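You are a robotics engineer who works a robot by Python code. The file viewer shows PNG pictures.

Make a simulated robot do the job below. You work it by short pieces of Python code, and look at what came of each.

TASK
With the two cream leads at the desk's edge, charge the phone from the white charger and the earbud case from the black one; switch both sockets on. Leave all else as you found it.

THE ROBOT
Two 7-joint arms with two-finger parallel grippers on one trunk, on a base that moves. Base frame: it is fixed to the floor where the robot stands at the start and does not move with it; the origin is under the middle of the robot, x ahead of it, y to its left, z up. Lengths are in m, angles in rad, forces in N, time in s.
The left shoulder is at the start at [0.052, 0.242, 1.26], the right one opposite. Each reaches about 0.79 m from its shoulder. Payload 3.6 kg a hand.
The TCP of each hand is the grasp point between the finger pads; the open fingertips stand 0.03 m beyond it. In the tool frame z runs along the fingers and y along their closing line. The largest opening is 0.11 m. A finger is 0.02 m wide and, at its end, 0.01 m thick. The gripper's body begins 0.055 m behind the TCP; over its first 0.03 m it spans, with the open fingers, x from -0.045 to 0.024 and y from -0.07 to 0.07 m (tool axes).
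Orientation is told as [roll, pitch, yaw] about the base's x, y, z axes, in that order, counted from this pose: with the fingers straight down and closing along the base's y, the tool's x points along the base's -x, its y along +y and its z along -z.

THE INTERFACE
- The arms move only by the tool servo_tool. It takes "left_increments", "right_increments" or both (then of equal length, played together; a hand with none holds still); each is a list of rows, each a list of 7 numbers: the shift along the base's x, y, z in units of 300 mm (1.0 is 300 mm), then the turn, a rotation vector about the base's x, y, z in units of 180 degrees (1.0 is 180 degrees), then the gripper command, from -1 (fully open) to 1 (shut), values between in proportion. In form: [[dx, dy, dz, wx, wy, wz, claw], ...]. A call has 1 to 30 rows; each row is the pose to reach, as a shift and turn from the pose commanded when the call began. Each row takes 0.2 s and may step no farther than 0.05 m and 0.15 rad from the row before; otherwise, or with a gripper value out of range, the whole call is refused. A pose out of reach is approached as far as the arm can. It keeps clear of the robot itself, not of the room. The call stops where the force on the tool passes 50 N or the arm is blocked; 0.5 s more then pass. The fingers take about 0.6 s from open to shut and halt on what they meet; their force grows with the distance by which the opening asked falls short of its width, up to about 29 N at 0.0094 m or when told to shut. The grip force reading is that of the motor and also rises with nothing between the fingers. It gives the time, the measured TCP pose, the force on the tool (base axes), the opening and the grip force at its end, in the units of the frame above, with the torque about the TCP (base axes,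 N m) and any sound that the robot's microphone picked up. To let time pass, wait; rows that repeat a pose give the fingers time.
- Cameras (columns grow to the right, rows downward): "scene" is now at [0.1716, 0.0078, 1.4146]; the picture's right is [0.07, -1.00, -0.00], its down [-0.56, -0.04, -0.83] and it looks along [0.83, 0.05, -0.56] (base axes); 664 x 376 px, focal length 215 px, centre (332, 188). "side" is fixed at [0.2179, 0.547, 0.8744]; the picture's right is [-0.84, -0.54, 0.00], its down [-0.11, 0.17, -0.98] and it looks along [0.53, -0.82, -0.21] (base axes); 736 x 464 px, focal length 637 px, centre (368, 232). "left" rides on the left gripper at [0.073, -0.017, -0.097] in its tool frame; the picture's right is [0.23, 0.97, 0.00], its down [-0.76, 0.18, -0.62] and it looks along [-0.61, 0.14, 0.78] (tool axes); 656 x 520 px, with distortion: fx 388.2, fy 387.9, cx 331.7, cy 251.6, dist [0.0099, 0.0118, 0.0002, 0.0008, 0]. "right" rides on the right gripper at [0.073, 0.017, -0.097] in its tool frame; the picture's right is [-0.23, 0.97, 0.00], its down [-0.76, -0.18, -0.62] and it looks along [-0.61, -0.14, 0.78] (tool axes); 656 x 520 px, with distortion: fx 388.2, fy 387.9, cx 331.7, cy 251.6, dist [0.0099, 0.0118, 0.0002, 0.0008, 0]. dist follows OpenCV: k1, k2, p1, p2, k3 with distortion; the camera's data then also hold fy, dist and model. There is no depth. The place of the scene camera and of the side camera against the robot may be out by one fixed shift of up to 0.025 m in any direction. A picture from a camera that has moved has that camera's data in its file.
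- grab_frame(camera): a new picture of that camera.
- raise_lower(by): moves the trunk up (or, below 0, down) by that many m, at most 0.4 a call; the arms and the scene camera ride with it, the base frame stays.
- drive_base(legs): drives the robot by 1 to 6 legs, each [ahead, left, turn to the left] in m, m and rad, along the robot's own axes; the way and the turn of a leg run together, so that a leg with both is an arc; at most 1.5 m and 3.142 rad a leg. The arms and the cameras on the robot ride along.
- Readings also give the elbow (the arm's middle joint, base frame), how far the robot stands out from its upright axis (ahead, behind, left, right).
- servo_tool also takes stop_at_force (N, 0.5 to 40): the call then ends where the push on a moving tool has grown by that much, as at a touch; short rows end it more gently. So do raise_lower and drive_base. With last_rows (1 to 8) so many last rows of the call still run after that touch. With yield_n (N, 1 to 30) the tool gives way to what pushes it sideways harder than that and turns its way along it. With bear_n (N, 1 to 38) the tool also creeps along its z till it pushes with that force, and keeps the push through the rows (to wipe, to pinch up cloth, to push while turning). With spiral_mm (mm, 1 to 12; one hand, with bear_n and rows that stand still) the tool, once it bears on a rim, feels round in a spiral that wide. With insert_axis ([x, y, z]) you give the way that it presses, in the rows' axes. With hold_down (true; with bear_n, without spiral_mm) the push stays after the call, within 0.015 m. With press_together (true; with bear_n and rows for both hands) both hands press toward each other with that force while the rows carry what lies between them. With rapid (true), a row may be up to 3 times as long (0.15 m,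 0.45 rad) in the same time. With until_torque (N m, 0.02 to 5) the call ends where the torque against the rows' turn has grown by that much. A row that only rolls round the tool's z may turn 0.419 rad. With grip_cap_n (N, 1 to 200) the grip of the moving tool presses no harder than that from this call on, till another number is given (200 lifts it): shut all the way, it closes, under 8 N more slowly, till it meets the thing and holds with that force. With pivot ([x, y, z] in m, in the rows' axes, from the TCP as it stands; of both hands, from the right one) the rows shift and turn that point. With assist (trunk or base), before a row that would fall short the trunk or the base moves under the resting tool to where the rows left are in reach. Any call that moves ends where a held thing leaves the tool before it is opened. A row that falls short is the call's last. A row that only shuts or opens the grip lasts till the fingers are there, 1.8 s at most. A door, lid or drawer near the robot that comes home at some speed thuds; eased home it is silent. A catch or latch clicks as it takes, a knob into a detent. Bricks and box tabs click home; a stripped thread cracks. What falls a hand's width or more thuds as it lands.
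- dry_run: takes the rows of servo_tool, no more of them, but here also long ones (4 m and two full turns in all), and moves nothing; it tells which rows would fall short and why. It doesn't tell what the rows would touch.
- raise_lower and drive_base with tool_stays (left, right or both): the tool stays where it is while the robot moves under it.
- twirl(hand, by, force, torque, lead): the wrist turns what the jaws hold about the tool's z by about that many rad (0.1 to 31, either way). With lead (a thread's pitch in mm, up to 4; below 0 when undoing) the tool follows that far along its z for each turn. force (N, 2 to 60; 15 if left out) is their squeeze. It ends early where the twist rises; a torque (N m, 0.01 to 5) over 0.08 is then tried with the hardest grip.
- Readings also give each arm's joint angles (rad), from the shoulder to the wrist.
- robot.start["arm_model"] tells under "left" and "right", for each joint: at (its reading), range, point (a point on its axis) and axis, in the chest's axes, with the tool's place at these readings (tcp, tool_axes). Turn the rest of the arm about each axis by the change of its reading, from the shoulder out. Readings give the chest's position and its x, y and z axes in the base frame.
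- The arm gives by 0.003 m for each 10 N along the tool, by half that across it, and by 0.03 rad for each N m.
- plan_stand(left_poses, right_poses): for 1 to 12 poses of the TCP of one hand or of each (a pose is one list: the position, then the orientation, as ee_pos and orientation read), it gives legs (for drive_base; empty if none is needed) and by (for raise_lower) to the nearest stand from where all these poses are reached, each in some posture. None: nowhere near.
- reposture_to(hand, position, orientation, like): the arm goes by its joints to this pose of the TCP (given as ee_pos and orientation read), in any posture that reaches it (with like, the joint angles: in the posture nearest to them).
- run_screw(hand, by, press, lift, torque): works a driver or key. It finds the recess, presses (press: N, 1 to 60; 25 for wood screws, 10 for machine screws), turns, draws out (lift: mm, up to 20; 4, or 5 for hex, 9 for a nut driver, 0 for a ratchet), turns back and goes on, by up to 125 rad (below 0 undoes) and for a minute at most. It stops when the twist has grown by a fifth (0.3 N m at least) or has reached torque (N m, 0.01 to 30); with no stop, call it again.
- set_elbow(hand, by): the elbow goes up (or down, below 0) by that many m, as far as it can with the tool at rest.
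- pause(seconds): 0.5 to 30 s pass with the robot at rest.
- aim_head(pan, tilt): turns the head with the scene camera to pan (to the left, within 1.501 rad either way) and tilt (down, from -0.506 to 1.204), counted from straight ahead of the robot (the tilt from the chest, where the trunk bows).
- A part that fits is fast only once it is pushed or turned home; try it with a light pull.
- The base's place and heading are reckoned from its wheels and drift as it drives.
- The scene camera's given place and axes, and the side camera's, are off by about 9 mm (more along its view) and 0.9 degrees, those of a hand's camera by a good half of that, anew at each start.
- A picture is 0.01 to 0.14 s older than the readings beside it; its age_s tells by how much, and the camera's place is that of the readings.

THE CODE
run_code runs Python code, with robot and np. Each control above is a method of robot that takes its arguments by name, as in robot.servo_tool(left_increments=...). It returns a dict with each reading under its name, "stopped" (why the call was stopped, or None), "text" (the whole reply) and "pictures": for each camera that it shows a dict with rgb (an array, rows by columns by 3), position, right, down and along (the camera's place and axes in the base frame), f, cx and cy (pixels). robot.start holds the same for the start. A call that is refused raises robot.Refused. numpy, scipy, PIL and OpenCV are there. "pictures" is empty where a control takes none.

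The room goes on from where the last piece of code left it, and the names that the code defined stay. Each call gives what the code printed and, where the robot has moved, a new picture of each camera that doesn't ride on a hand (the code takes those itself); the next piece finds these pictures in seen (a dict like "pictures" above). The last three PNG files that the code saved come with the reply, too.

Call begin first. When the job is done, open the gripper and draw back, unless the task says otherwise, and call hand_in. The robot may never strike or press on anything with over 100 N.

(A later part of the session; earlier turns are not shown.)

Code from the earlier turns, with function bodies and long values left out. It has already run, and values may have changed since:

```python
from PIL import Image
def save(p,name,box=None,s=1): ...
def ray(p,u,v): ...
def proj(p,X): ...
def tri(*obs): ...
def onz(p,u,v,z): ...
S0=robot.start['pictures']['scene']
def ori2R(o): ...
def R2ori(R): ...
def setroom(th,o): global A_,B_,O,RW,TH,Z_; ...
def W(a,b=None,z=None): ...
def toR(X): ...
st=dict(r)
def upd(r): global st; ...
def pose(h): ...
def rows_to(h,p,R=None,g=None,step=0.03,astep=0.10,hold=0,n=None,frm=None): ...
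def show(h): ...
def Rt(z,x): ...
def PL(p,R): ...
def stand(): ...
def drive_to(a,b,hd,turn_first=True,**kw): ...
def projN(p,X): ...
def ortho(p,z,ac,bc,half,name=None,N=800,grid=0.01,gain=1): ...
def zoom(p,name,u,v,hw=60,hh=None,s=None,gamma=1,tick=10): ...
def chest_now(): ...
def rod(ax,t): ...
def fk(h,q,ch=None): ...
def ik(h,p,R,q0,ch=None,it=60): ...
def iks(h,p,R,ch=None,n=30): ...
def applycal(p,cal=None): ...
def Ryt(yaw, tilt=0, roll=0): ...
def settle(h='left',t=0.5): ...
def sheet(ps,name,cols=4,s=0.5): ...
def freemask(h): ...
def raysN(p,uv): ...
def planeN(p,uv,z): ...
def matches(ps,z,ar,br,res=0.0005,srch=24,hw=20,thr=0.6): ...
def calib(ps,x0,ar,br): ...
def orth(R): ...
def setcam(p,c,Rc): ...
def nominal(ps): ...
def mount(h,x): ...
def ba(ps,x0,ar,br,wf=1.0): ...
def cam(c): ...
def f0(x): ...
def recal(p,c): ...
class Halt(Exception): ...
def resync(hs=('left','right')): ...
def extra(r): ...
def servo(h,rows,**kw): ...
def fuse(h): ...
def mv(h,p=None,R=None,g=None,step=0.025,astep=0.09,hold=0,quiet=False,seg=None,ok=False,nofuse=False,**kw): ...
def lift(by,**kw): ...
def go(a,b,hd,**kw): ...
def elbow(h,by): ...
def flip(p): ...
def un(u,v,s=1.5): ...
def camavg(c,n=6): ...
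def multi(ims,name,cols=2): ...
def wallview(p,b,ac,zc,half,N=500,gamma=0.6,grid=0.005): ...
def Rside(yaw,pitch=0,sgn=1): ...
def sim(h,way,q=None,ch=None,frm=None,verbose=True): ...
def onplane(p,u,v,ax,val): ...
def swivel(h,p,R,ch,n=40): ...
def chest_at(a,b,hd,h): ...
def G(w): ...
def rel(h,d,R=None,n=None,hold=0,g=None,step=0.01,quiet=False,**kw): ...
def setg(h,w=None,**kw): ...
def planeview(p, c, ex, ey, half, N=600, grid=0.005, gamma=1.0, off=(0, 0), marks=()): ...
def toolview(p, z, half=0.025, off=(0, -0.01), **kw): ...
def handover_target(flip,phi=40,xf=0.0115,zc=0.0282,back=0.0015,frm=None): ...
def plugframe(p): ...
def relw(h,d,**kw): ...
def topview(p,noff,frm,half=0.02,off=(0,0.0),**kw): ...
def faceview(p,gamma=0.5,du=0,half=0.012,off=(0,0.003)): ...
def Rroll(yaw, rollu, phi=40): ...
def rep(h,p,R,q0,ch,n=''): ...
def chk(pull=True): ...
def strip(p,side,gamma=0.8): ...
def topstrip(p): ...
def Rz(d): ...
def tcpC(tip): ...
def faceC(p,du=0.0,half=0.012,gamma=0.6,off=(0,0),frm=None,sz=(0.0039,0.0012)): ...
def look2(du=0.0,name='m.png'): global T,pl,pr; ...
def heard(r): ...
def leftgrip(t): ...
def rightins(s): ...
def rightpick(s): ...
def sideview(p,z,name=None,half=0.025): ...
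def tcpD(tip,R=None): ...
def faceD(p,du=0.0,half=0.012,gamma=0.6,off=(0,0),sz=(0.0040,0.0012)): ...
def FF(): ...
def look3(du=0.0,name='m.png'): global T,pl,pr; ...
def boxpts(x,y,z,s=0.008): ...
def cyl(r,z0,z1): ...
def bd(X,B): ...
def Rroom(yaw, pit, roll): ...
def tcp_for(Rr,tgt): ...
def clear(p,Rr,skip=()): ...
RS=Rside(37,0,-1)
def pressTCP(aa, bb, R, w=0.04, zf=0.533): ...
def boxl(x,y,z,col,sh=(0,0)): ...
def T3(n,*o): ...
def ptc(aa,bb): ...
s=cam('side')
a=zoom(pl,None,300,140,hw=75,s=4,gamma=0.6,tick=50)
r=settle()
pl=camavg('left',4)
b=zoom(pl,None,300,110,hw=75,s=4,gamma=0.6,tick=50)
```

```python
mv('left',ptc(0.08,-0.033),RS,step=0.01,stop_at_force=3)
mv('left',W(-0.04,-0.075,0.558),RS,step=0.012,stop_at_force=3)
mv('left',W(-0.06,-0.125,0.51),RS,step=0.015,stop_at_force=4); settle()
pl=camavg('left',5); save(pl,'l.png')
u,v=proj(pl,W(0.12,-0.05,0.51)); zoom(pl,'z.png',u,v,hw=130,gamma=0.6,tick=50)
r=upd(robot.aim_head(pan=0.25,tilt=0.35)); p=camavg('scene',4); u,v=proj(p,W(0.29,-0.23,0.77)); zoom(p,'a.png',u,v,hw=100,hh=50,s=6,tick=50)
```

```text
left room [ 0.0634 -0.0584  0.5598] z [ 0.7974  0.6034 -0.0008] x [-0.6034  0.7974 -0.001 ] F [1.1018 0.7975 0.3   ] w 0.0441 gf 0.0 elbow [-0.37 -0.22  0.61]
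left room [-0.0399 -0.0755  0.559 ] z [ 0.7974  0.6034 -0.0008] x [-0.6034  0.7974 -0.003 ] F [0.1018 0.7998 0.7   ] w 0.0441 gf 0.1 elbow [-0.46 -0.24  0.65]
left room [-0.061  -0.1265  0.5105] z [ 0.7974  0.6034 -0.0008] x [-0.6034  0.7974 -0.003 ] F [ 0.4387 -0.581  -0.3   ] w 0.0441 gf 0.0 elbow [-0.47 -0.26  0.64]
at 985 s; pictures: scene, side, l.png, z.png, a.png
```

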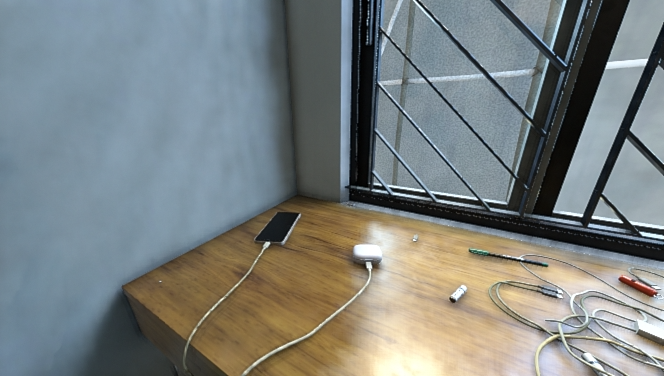

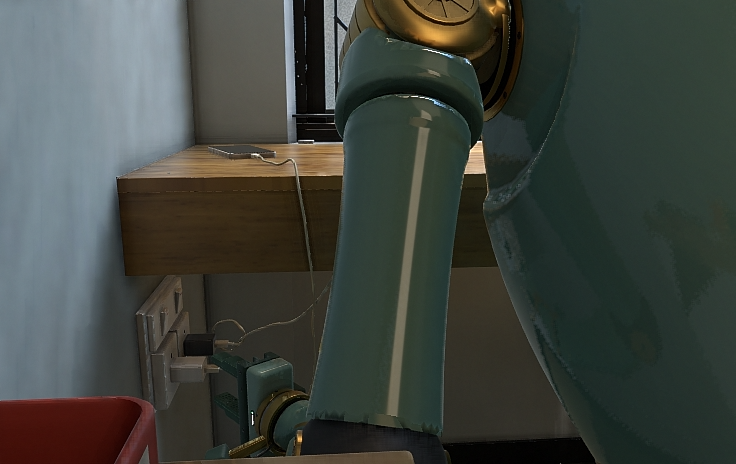

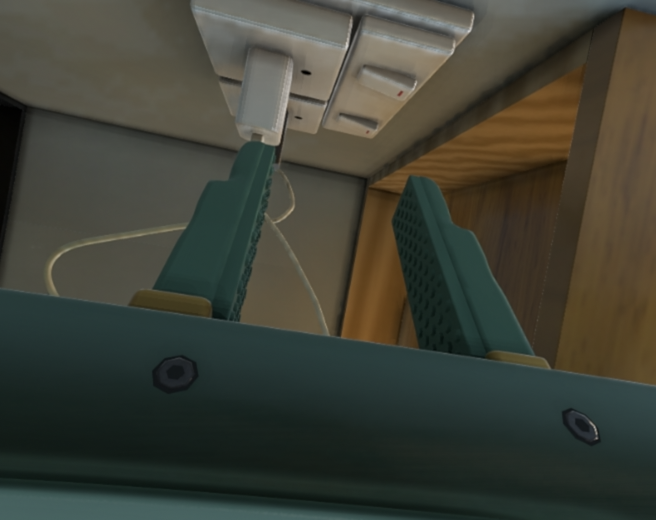

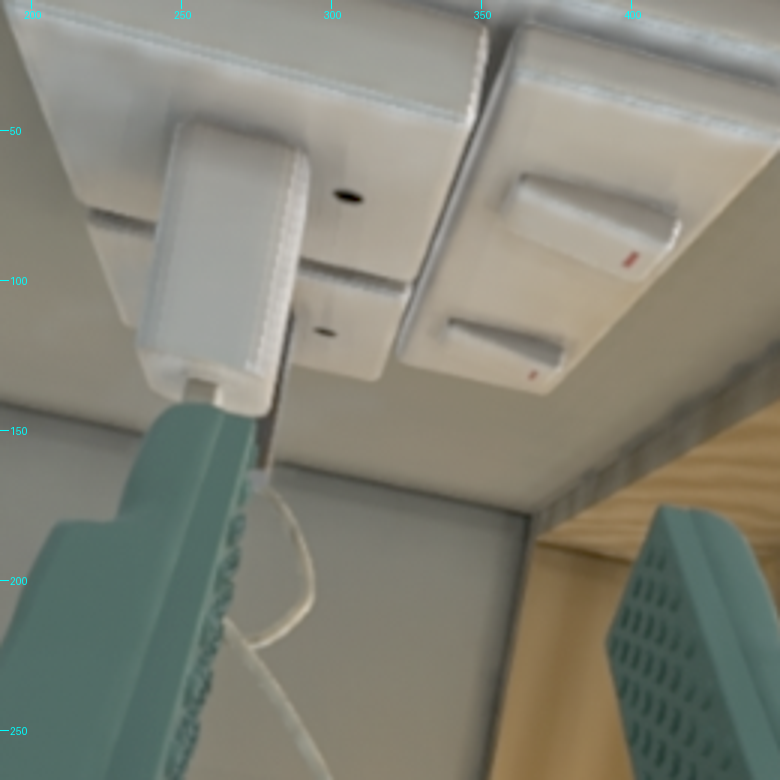

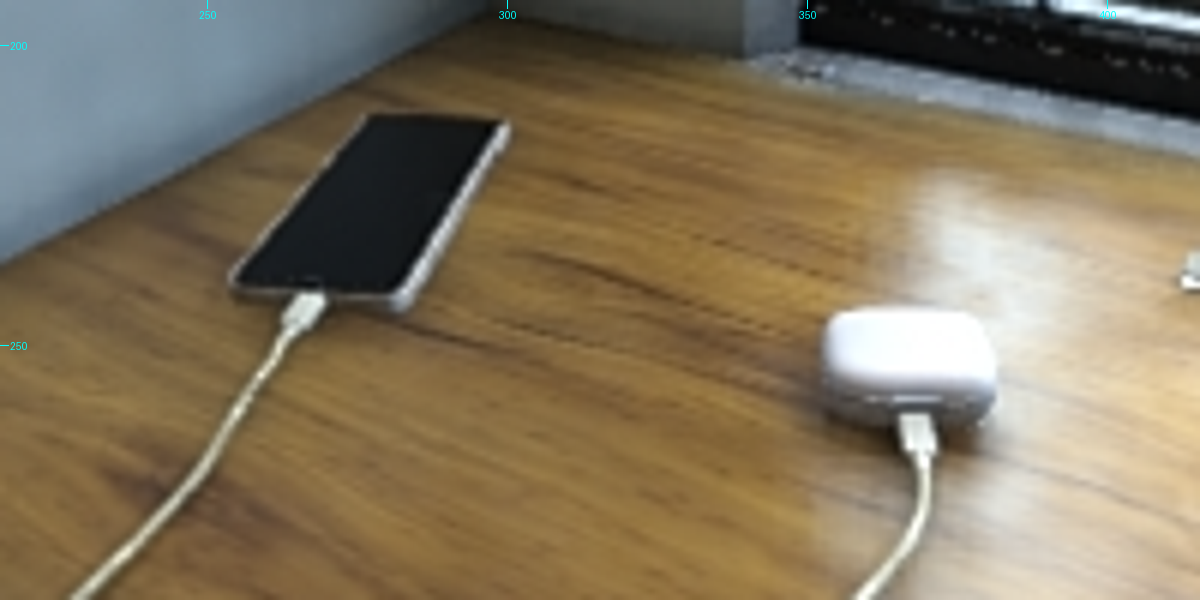

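```python
mv('left',W(-0.075,-0.115,0.455),RS,g=G(0.07),step=0.015,stop_at_force=4); settle()
pl=camavg('left',6); save(pl,'l.png')
u,v=proj(pl,W(0.1,-0.07,0.47)); zoom(pl,'z.png',u,v,hw=90,gamma=0.55,tick=50)
```

```text
left room [-0.0754 -0.1156  0.4546] z [ 0.7974  0.6034 -0.0008] x [-0.6034  0.7974 -0.003 ] F [-0.4201 -0.059   0.1   ] w 0.0701 gf 0.0 elbow [-0.45 -0.25  0.63]
at 988 s; pictures: scene, side, l.png, z.png
```

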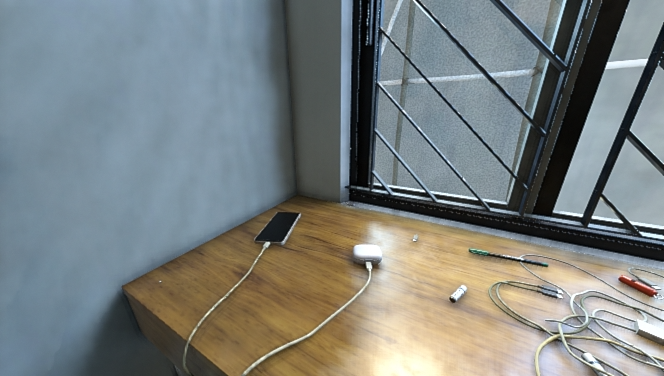

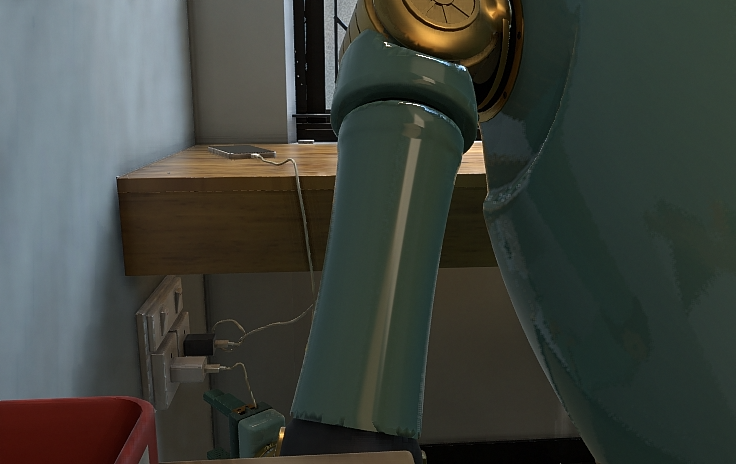

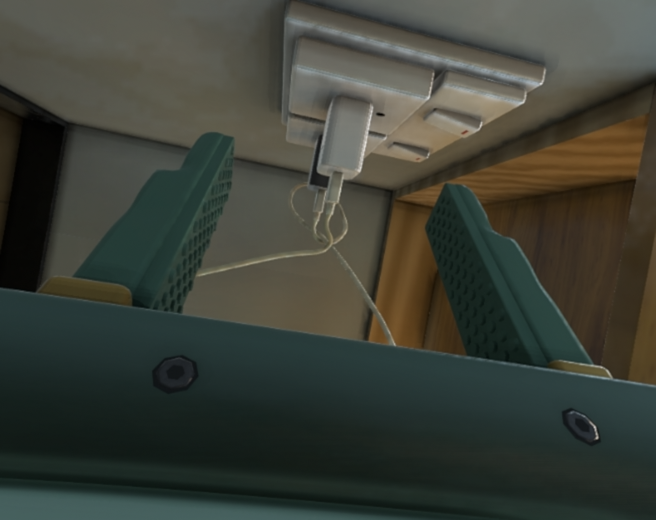

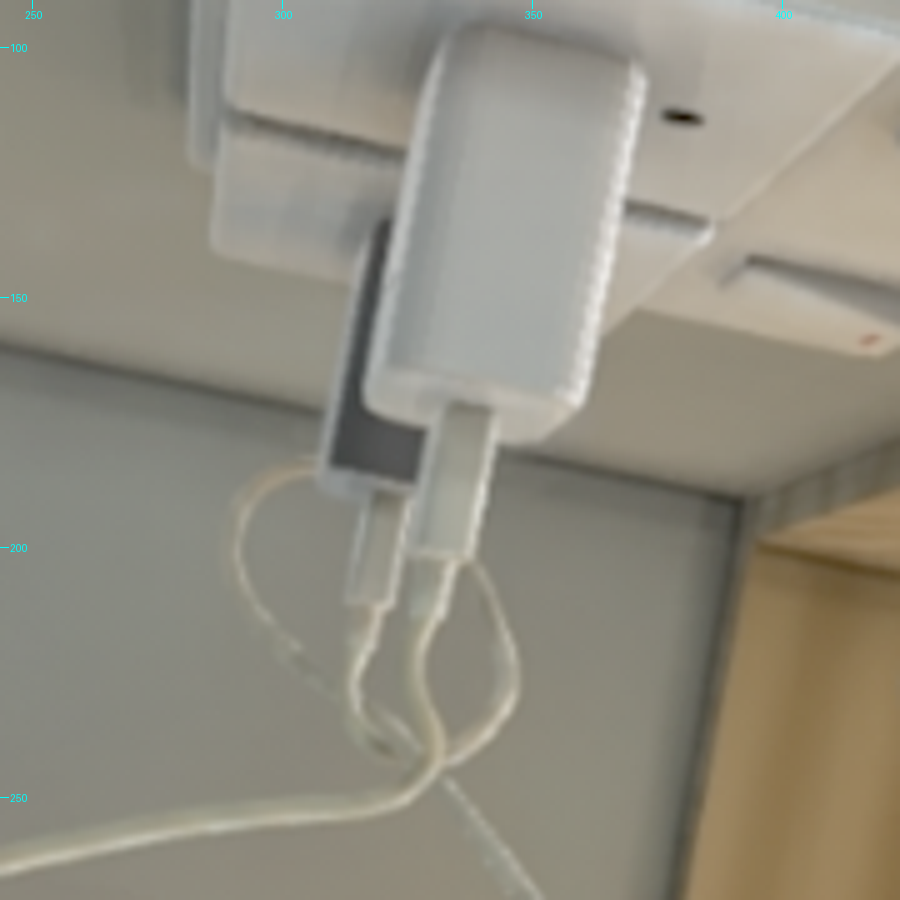

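```python
mv('left',W(-0.085,-0.125,0.56),RS,step=0.02)
go(-0.46,-0.67,12,turn_first=False)
lift(0.16); lift(0.13)
print(st['left_joint angles'],st['right_joint angles'])
```

```text
left room [-0.0837 -0.124   0.5606] z [ 0.7974  0.6034 -0.0018] x [-0.6034  0.7974 -0.001 ] F [ 0.3993 -0.3009  0.9   ] w 0.0701 gf 0.0 elbow [-0.5  -0.26  0.67]
None (array([-0.4658, -0.6653]), np.float64(11.861630309606893)) [0.475, 0.323, 0.421, 0.603]
left room [-0.108  -0.2128  0.5606] z [0.8215 0.5703 0.0002] x [-0.5703  0.8215 -0.002 ] F [-0.8206 -0.2581  0.2   ] w 0.0701 gf 0.0 elbow [-0.53 -0.33  0.67]
right room [-0.274  -0.9326  0.4626] z [ 0.0784  0.0303 -0.9965] x [-0.9493 -0.3031 -0.0839] F [-0.2581  0.8206 -0.3   ] w 0.0219 gf 0.0 elbow [-0.27 -1.17  0.83]
left room [-0.1081 -0.2126  0.7199] z [0.8215 0.5703 0.0002] x [-0.5703  0.8215 -0.001 ] F [0.0821 0.9398 0.7   ] w 0.0701 gf 0.2 elbow [-0.54 -0.36  0.79]
right room [-0.2742 -0.9327  0.6207] z [ 0.0756  0.0326 -0.9966] x [-0.9491 -0.3041 -0.0819] F [0.2407 0.3195 0.    ] w 0.0219 gf 0.0 elbow [-0.39 -1.16  0.97]
chest [-0.3703 -0.6481  1.0677] [-0.181, 0.582]
left room [-0.1076 -0.2126  0.8504] z [0.8237 0.567  0.0002] x [-0.567   0.8237 -0.003 ] F [-0.419  0.441 -0.1  ] w 0.0701 gf 0.1 elbow [-0.54 -0.39  0.9 ]
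right room [-0.2731 -0.9338  0.7517] z [ 0.0756  0.0326 -0.9966] x [-0.9491 -0.3041 -0.0819] F [ 0.1389 -0.4803 -0.6   ] w 0.0219 gf 0.1 elbow [-0.45 -1.15  1.05]
chest [-0.4172 -0.6579  1.1947] [-0.311, 0.452]
[-0.241, 0.152, 0.063, 1.888, -1.429, -0.454, 0.267] [-0.829, 0.866, -0.164, 2.433, 0.668, -1.421, 1.063]
at 996 s; pictures: scene, side
```

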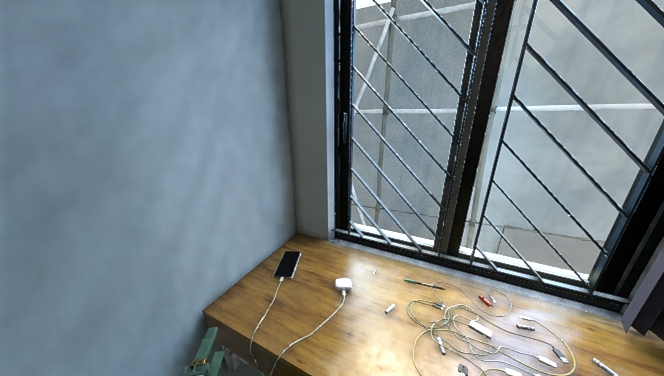

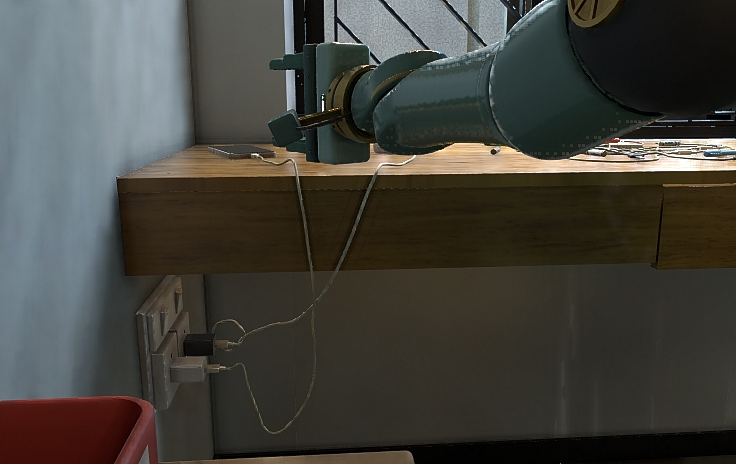

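```python
way=[(W(-0.02,-0.25,0.92),Rside(28,-25,-1)),(W(0.10,-0.28,0.90),Ryt(15,42))]
q=sim('left',way)
ch=chest_at(-0.34,-0.65,12,-0.07)
q=sim('left',[(W(0.26,-0.365,0.84),Ryt(10,42)),(W(0.24,-0.15,0.86),Ryt(20,30))],q=q,ch=ch)
```

```text
err 0.0 q [ 0.13  0.33 -0.12  2.11  0.11 -1.25 -0.63] sh [-0.45 -0.42  1.19] el [-0.44 -0.32  0.9 ] wr [-0.17 -0.33  1.  ]
err 0.0 q [ 0.68 -0.28  0.37  1.59  0.22 -1.54  0.13] sh [-0.45 -0.42  1.19] el [-0.26 -0.46  0.95] wr [-0.02 -0.31  1.04]
err 0.0 q [ 0.63 -0.36  0.19  1.38  0.05 -1.27  0.19] sh [-0.32 -0.4   1.19] el [-0.14 -0.47  0.94] wr [ 0.13 -0.39  0.98]
err 0.0 q [ 0.94 -0.03  0.49  1.08  0.23 -1.53  0.16] sh [-0.32 -0.4   1.19] el [-0.09 -0.34  0.99] wr [ 0.15 -0.18  1.02]
at 996 s; pictures: none, as the robot has not moved
```

```python
for p_,R_ in way: mv('left',p_,R_,step=0.02,astep=0.1,g=G(0.09))
elbow('left',0.08)
go(-0.34,-0.66,11,turn_first=False)
mv('left',W(0.265,-0.36,0.84),Ryt(15,42),step=0.015,stop_at_force=5); settle()
pl=camavg('left',5); save(pl,'l.png')
u,v=proj(pl,W(0.275,-0.372,0.768)); zoom(pl,'z.png',u,max(v,75),hw=100,hh=75,gamma=0.8,tick=50)
```

```text
left room [-0.022  -0.2506  0.9199] z [ 0.7982  0.428  -0.4239] x [-0.4713  0.8819  0.003 ] F [-0.1007 -0.2998  0.    ] w 0.09 gf 0.0 elbow [-0.44 -0.32  0.9 ]
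left room [ 0.1005 -0.2793  0.9013] z [ 0.6464  0.1727 -0.7432] x [-0.718  -0.1918 -0.6691] F [ 0.383   1.3391 -0.2   ] w 0.09 gf 0.2 elbow [-0.27 -0.43  0.94]
left room [ 0.1001 -0.2793  0.9017] z [ 0.646   0.1743 -0.7432] x [-0.7184 -0.1904 -0.6691] F [ 0.5382 -0.7812 -0.4   ] w 0.09 gf 0.1 elbow [-0.29 -0.21  1.01]
None (array([-0.3392, -0.6666]), np.float64(10.543827380805997)) [0.665, 0.325, 0.488, 0.553]
left room [ 0.2333 -0.2865  0.8998] z [ 0.6476  0.1623 -0.7445] x [-0.723  -0.1777 -0.6676] F [1.4803 0.1366 0.8   ] w 0.09 gf 0.1 elbow [-0.16 -0.21  1.01]
right room [-0.1526 -0.932   0.7518] z [ 0.079   0.0287 -0.9965] x [-0.9551 -0.284  -0.0839] F [-0.6805 -0.2385  0.2   ] w 0.0219 gf 0.1 elbow [-0.34 -1.15  1.05]
left room [ 0.2635 -0.3591  0.8418] z [ 0.6437  0.1744 -0.7452] x [-0.7207 -0.1894 -0.6669] F [ 0.1771 -1.2604  0.4   ] w 0.09 gf 0.0 elbow [-0.13 -0.28  0.99]
at 1012 s; pictures: scene, side, l.png, z.png
```

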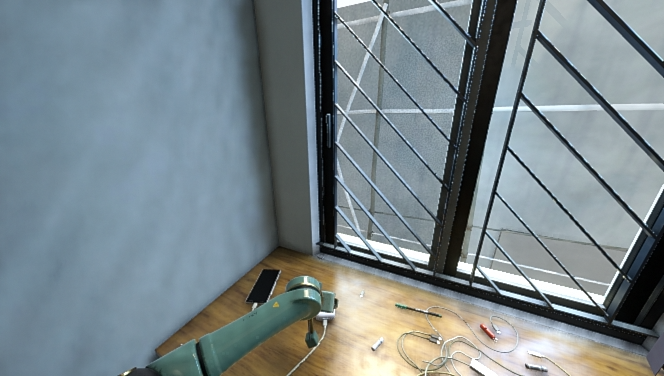

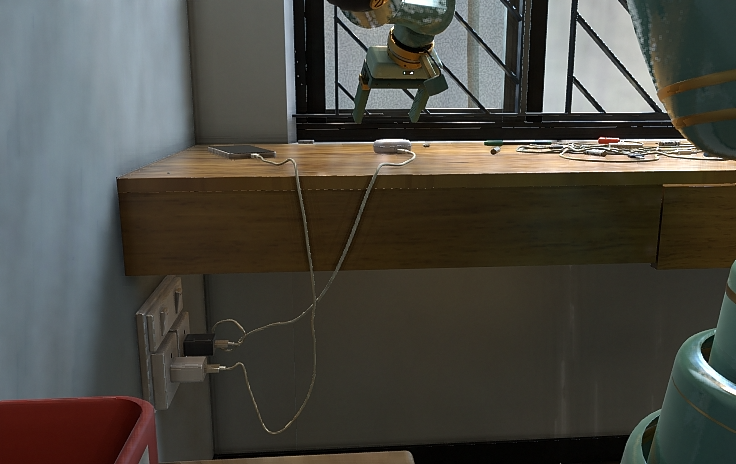

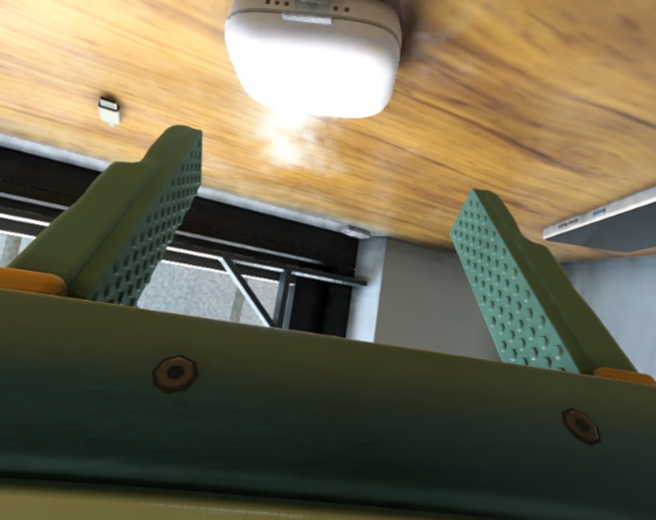

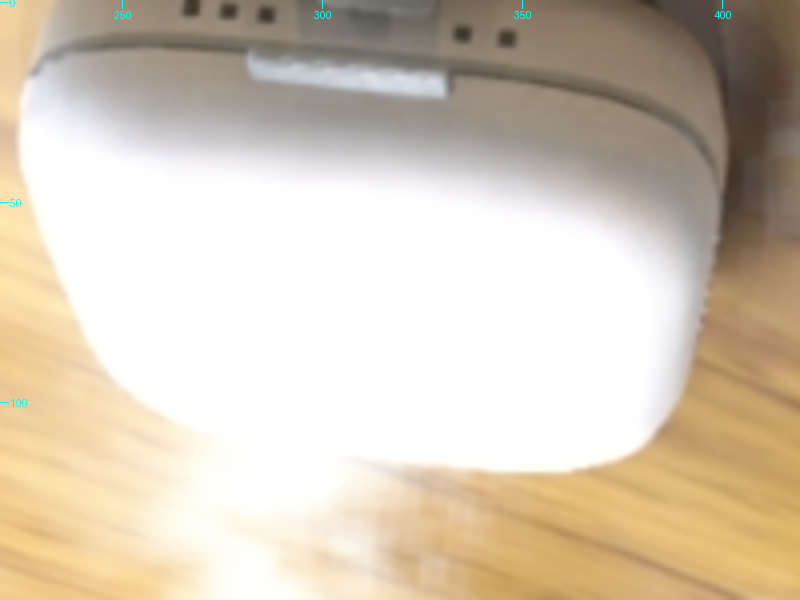

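```python
mv('left',W(0.25,-0.368,0.825),Ryt(22,40),step=0.012,stop_at_force=4); settle()
ims=[]
for i in range(8):
    p=cam('left'); u,v=proj(p,W(0.273,-0.372,0.768)); ims.append(zoom(p,None,u,v,hw=70,hh=40,s=3,gamma=0.8,tick=100)); settle(t=0.55)
multi(ims,'m.png',2)
mv('left',W(0.24,-0.30,0.87),Ryt(20,25),step=0.015)
mv('left',W(0.28,-0.14,0.88),Ryt(22,10),step=0.015); settle()
pl=camavg('left',5); save(pl,'l.png'); ortho(pl,0.768,0.29,-0.11,0.11,'o.png',grid=0.05,gain=1.5)
```

```text
left room [ 0.25   -0.3674  0.825 ] z [ 0.5979  0.244  -0.7636] x [-0.7065 -0.2896 -0.6457] F [ 0.6794 -0.2615 -0.2   ] w 0.09 gf 0.0 elbow [-0.13 -0.3   0.98]
left room [ 0.2401 -0.2998  0.8677] z [ 0.4019  0.1464 -0.9039] x [-0.85   -0.3074 -0.4277] F [ 0.2986 -0.6007  0.3   ] w 0.09 gf 0.1 elbow [-0.12 -0.26  1.01]
  >> left hand out of reach, approached as far as the arm can: row 2 (row 2: the arm is stretched; short by 0.013 m and 0.017 rad)
left room [ 0.27   -0.1801  0.8778] z [ 0.2225  0.0838 -0.9713] x [-0.9031 -0.3576 -0.2377] F [ 0.3195 -0.2407 -0.4   ] w 0.09 gf 0.1 elbow [-0.04 -0.3   1.12]
Traceback (most recent call last):
  File "code190", line 7, in <module>
    mv('left',W(0.28,-0.14,0.88),Ryt(22,10),step=0.015); settle()
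    ~~^^^^^^^^^^^^^^^^^^^^^^^^^^^^^^^^^^^^^^^^^^^^^^^^^
  File "code18", line 37, in mv
    show(h);resync([h]);raise Halt('fell short')
                        ^^^^^^^^^^^^^^^^^^^^^^^^
Halt: fell short
at 1025 s; pictures: scene, side, m.png
```

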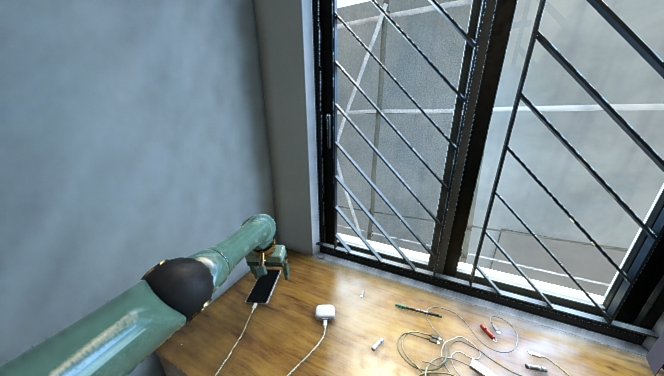

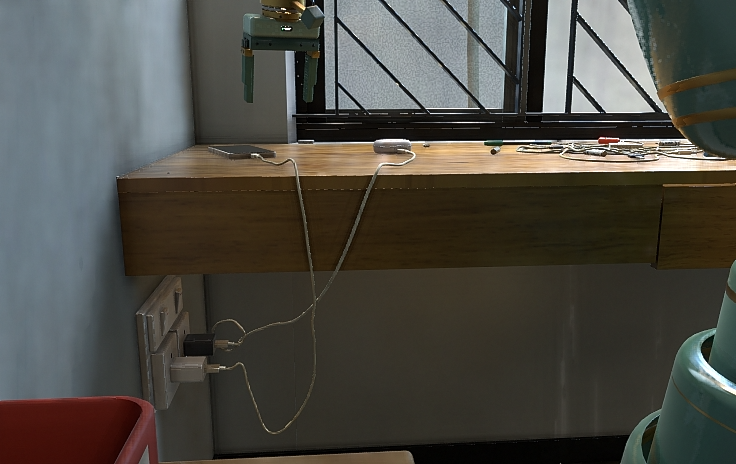

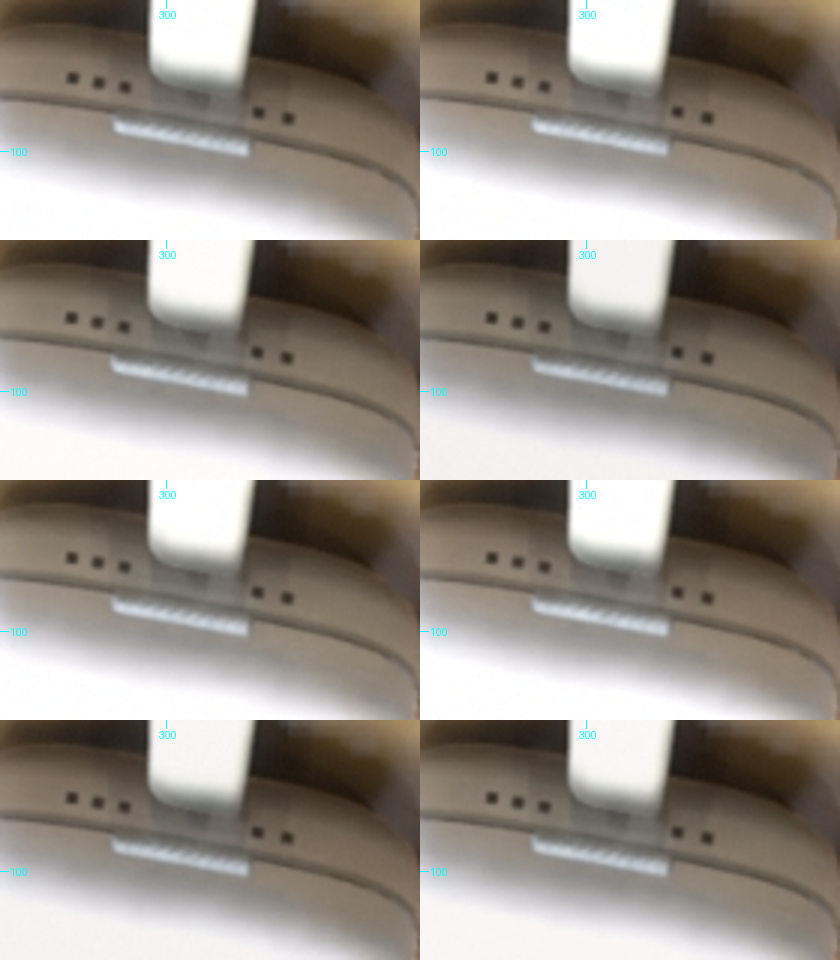

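```python
mv('left',W(0.24,-0.16,0.87),Ryt(22,20),step=0.012); settle()
pl=camavg('left',5); save(pl,'l.png'); ortho(pl,0.768,0.29,-0.11,0.11,'o.png',grid=0.05,gain=1.3)
u,v=proj(pl,W(0.227,-0.133,0.765)); zoom(pl,'z.png',u,max(v,50),hw=50,gamma=0.8,tick=50)
```

```text
left room [ 0.2415 -0.1598  0.8699] z [ 0.3121  0.1304 -0.9411] x [-0.8725 -0.3526 -0.3382] F [0.221  0.4595 0.4   ] w 0.09 gf 0.1 elbow [-0.1  -0.23  1.05]
at 1026 s; pictures: scene, side, l.png, o.png, z.png
```

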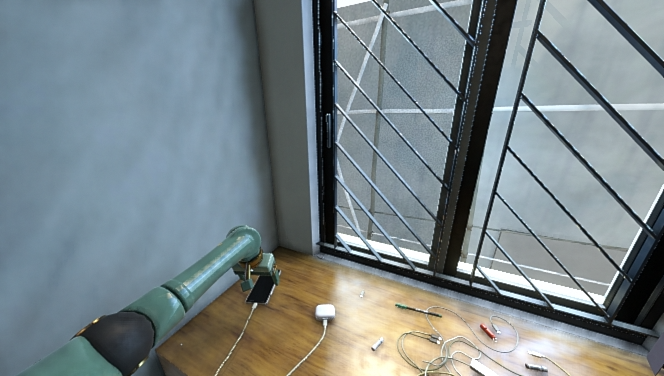

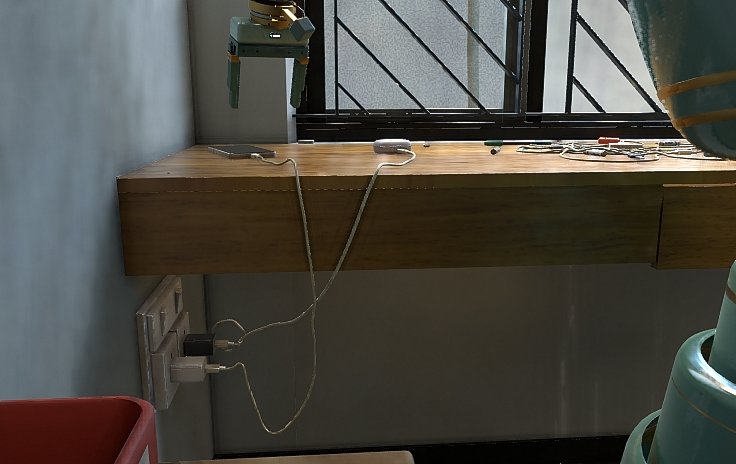

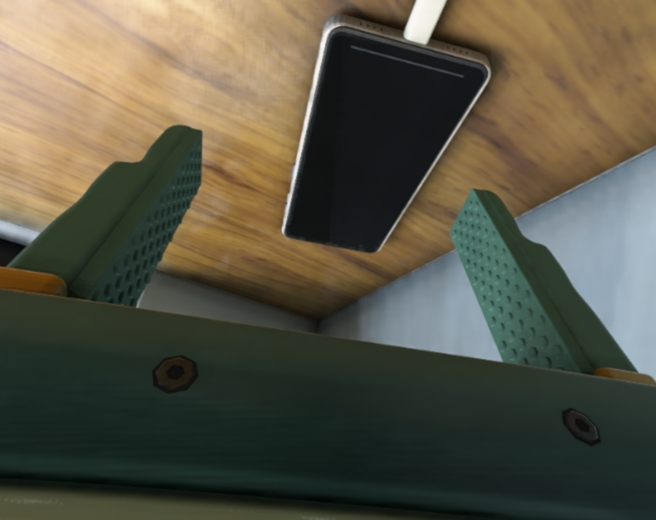

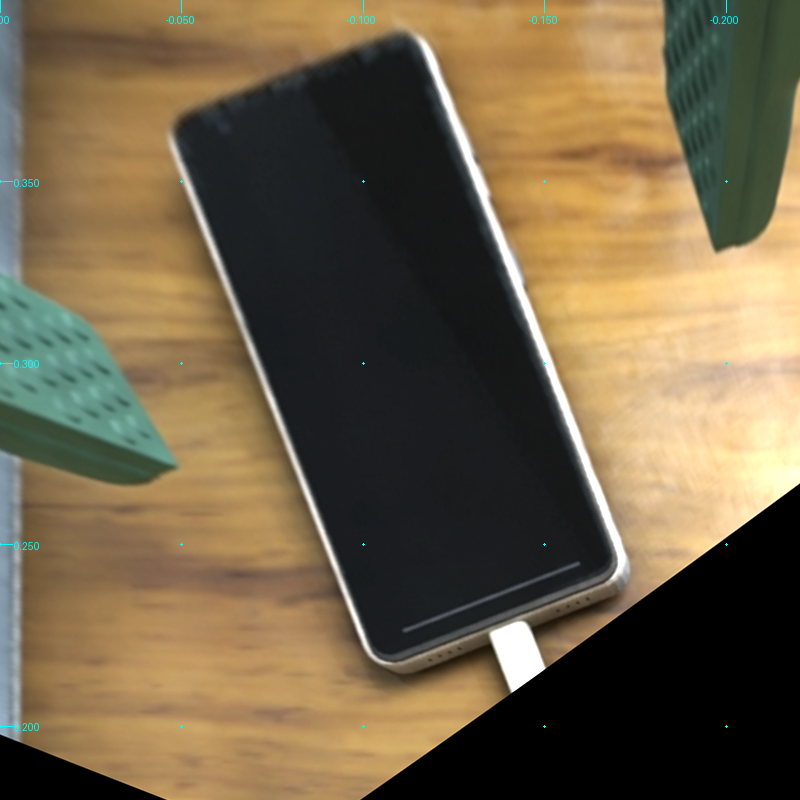

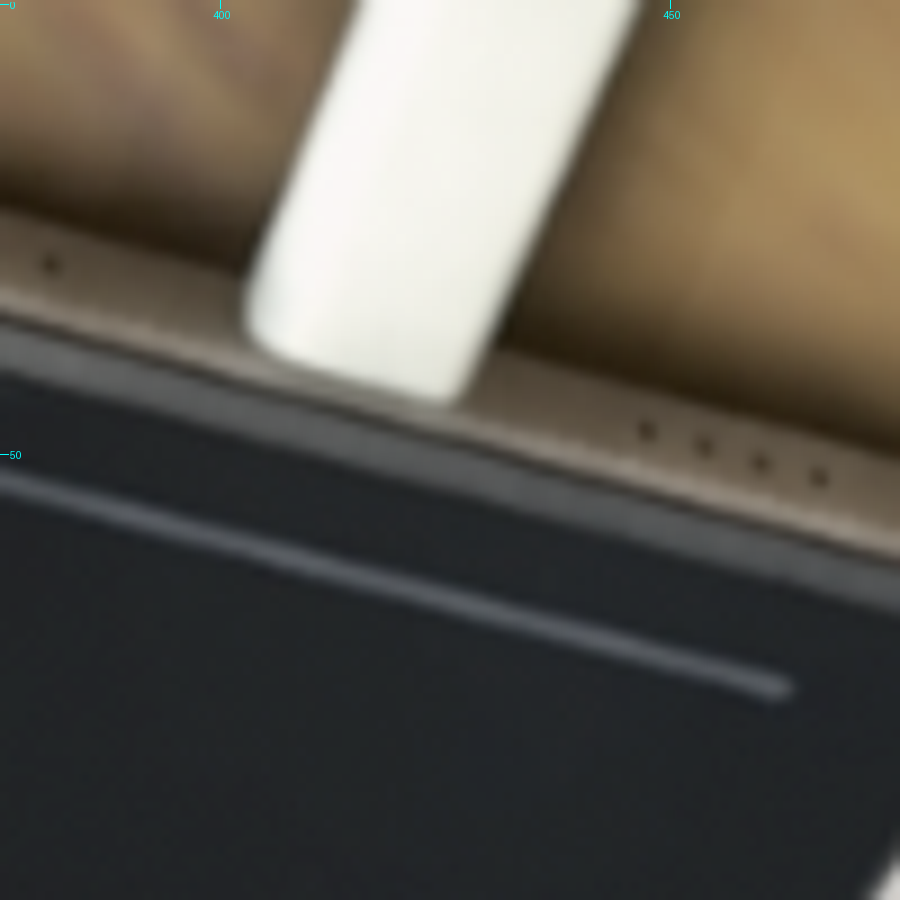

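```python
mv('left',W(0.10,-0.26,0.93),Ryt(15,30),g=-1.0,step=0.02)
go(-0.48,-0.70,10.5,turn_first=False)
setg('right',0.11)
r=upd(robot.aim_head(pan=0.1,tilt=0.7)); settle(t=2)
p=camavg('scene',4); s=camavg('side',4)
p0=robot.start['pictures']['scene']; s0_=robot.start['pictures']['side']
def orth(p):
    try: return ortho(p,0.762,0.28,-0.52,0.52,None,N=800,grid=0.2)
    except Exception as e: print(e); return ortho(S0,0.762,0.28,-0.52,0.52,None,N=800,grid=0.2)
multi([orth(p0).crop((0,150,800,650)),orth(p).crop((0,150,800,650))],'m.png',1)
multi([Image.fromarray(s0_['rgb']),Image.fromarray(s['rgb'])],'z.png',1)
zoom(s,'a.png',185,335,hw=70,gamma=0.6,tick=50)
```

```text
left room [ 0.1009 -0.2596  0.9296] z [ 0.4834  0.1291 -0.8658] x [-0.8365 -0.2234 -0.5003] F [-1.      0.0023  0.    ] w 0.11 gf 0.1 elbow [-0.24 -0.16  1.03]
None (array([-0.4813, -0.693 ]), np.float64(10.887602057884491)) [0.539, 0.322, 0.557, 0.553]
left room [-0.0384 -0.2922  0.9286] z [ 0.4782  0.1319 -0.8683] x [-0.8385 -0.2258 -0.496 ] F [ 0.0208  0.36   -0.4   ] w 0.11 gf 0.0 elbow [-0.39 -0.19  1.03]
right room [-0.2932 -0.9652  0.7514] z [ 0.078   0.0287 -0.9965] x [-0.9544 -0.2869 -0.0829] F [ 1.022   0.8577 -0.4   ] w 0.0219 gf 0.0 elbow [-0.48 -1.18  1.05]
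right room [-0.2933 -0.9651  0.7516] z [ 0.0799  0.0292 -0.9964] x [-0.9542 -0.2869 -0.0849] F [-0.4792  0.3611 -0.2   ] w 0.1094 gf 0.0 elbow [-0.48 -1.18  1.05]
at 1036 s; pictures: scene, side, m.png, z.png, a.png
```

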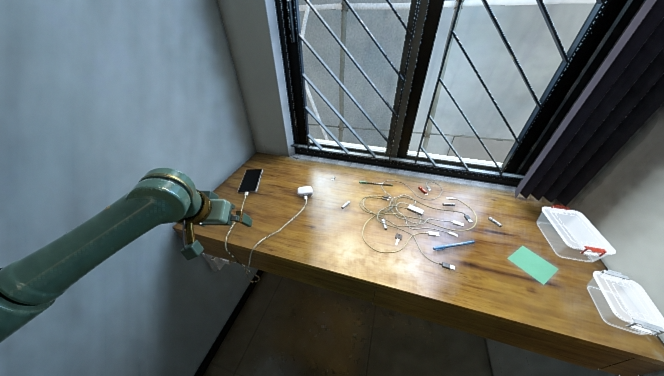

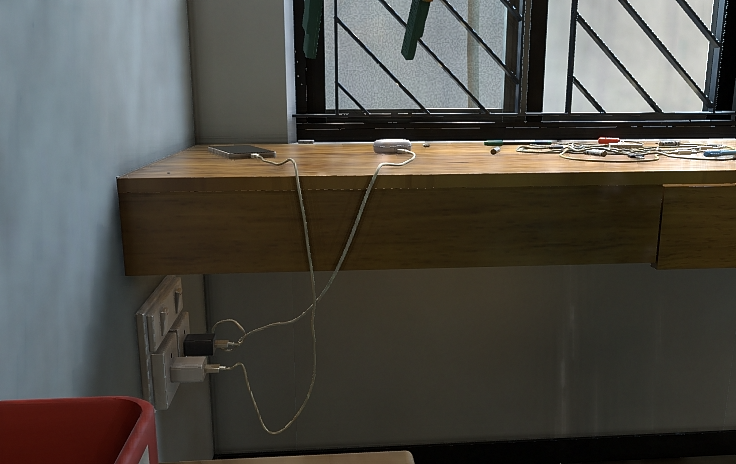

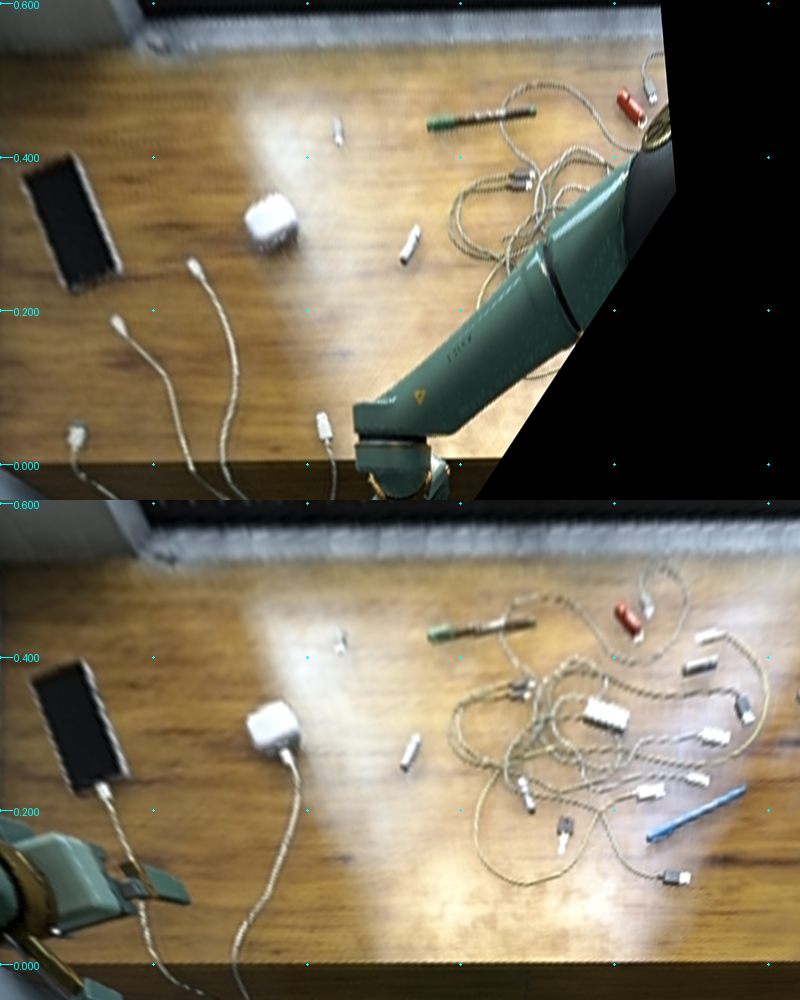

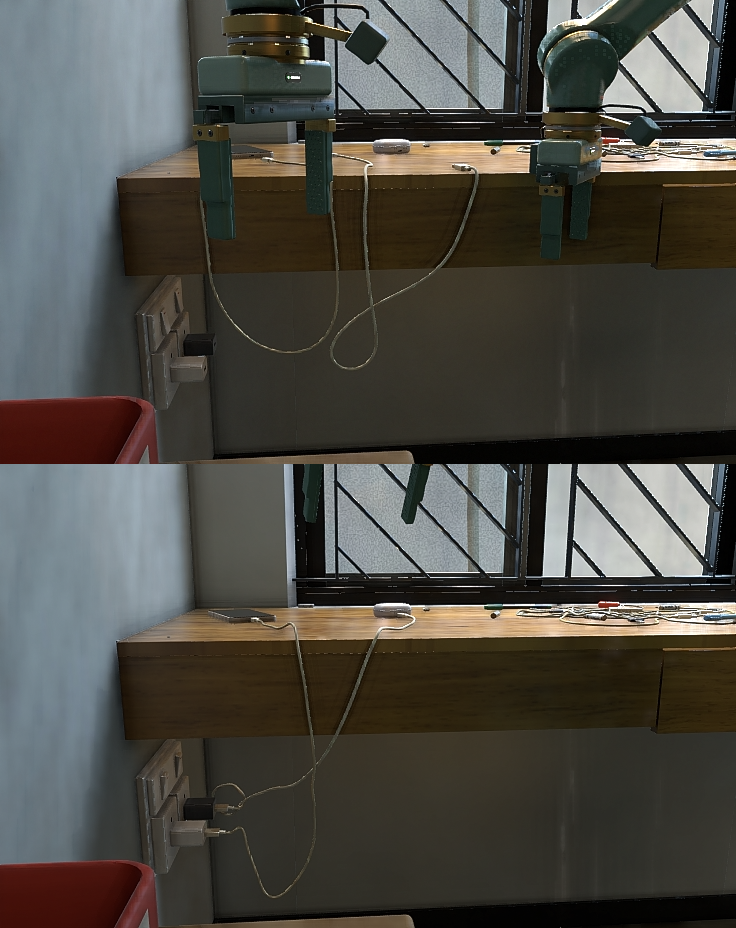

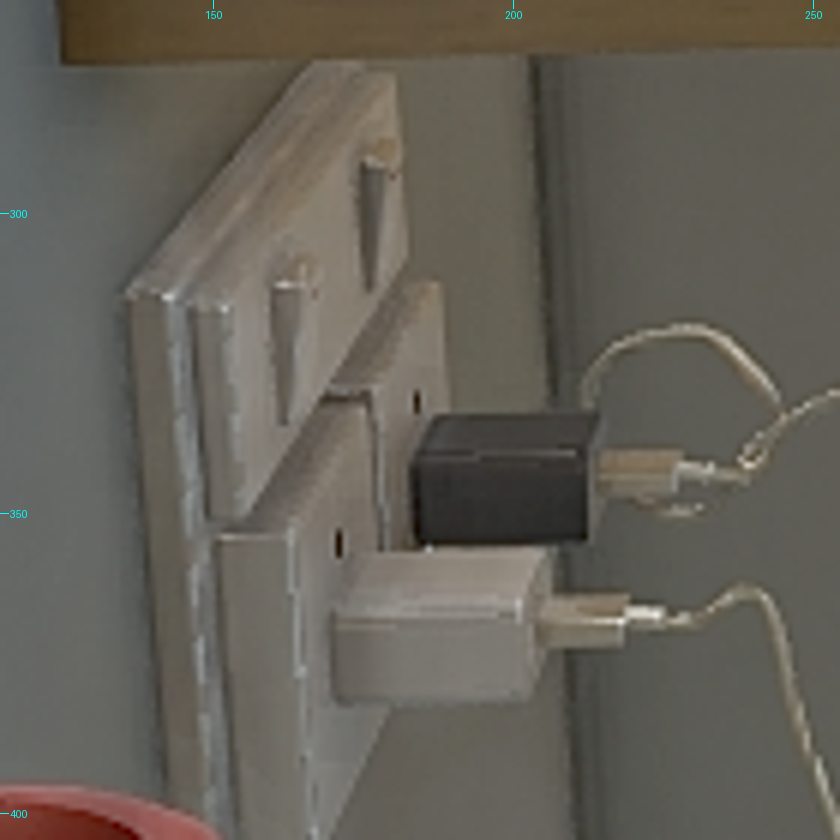

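Request:
hand_in()

```text
Handed in.
```

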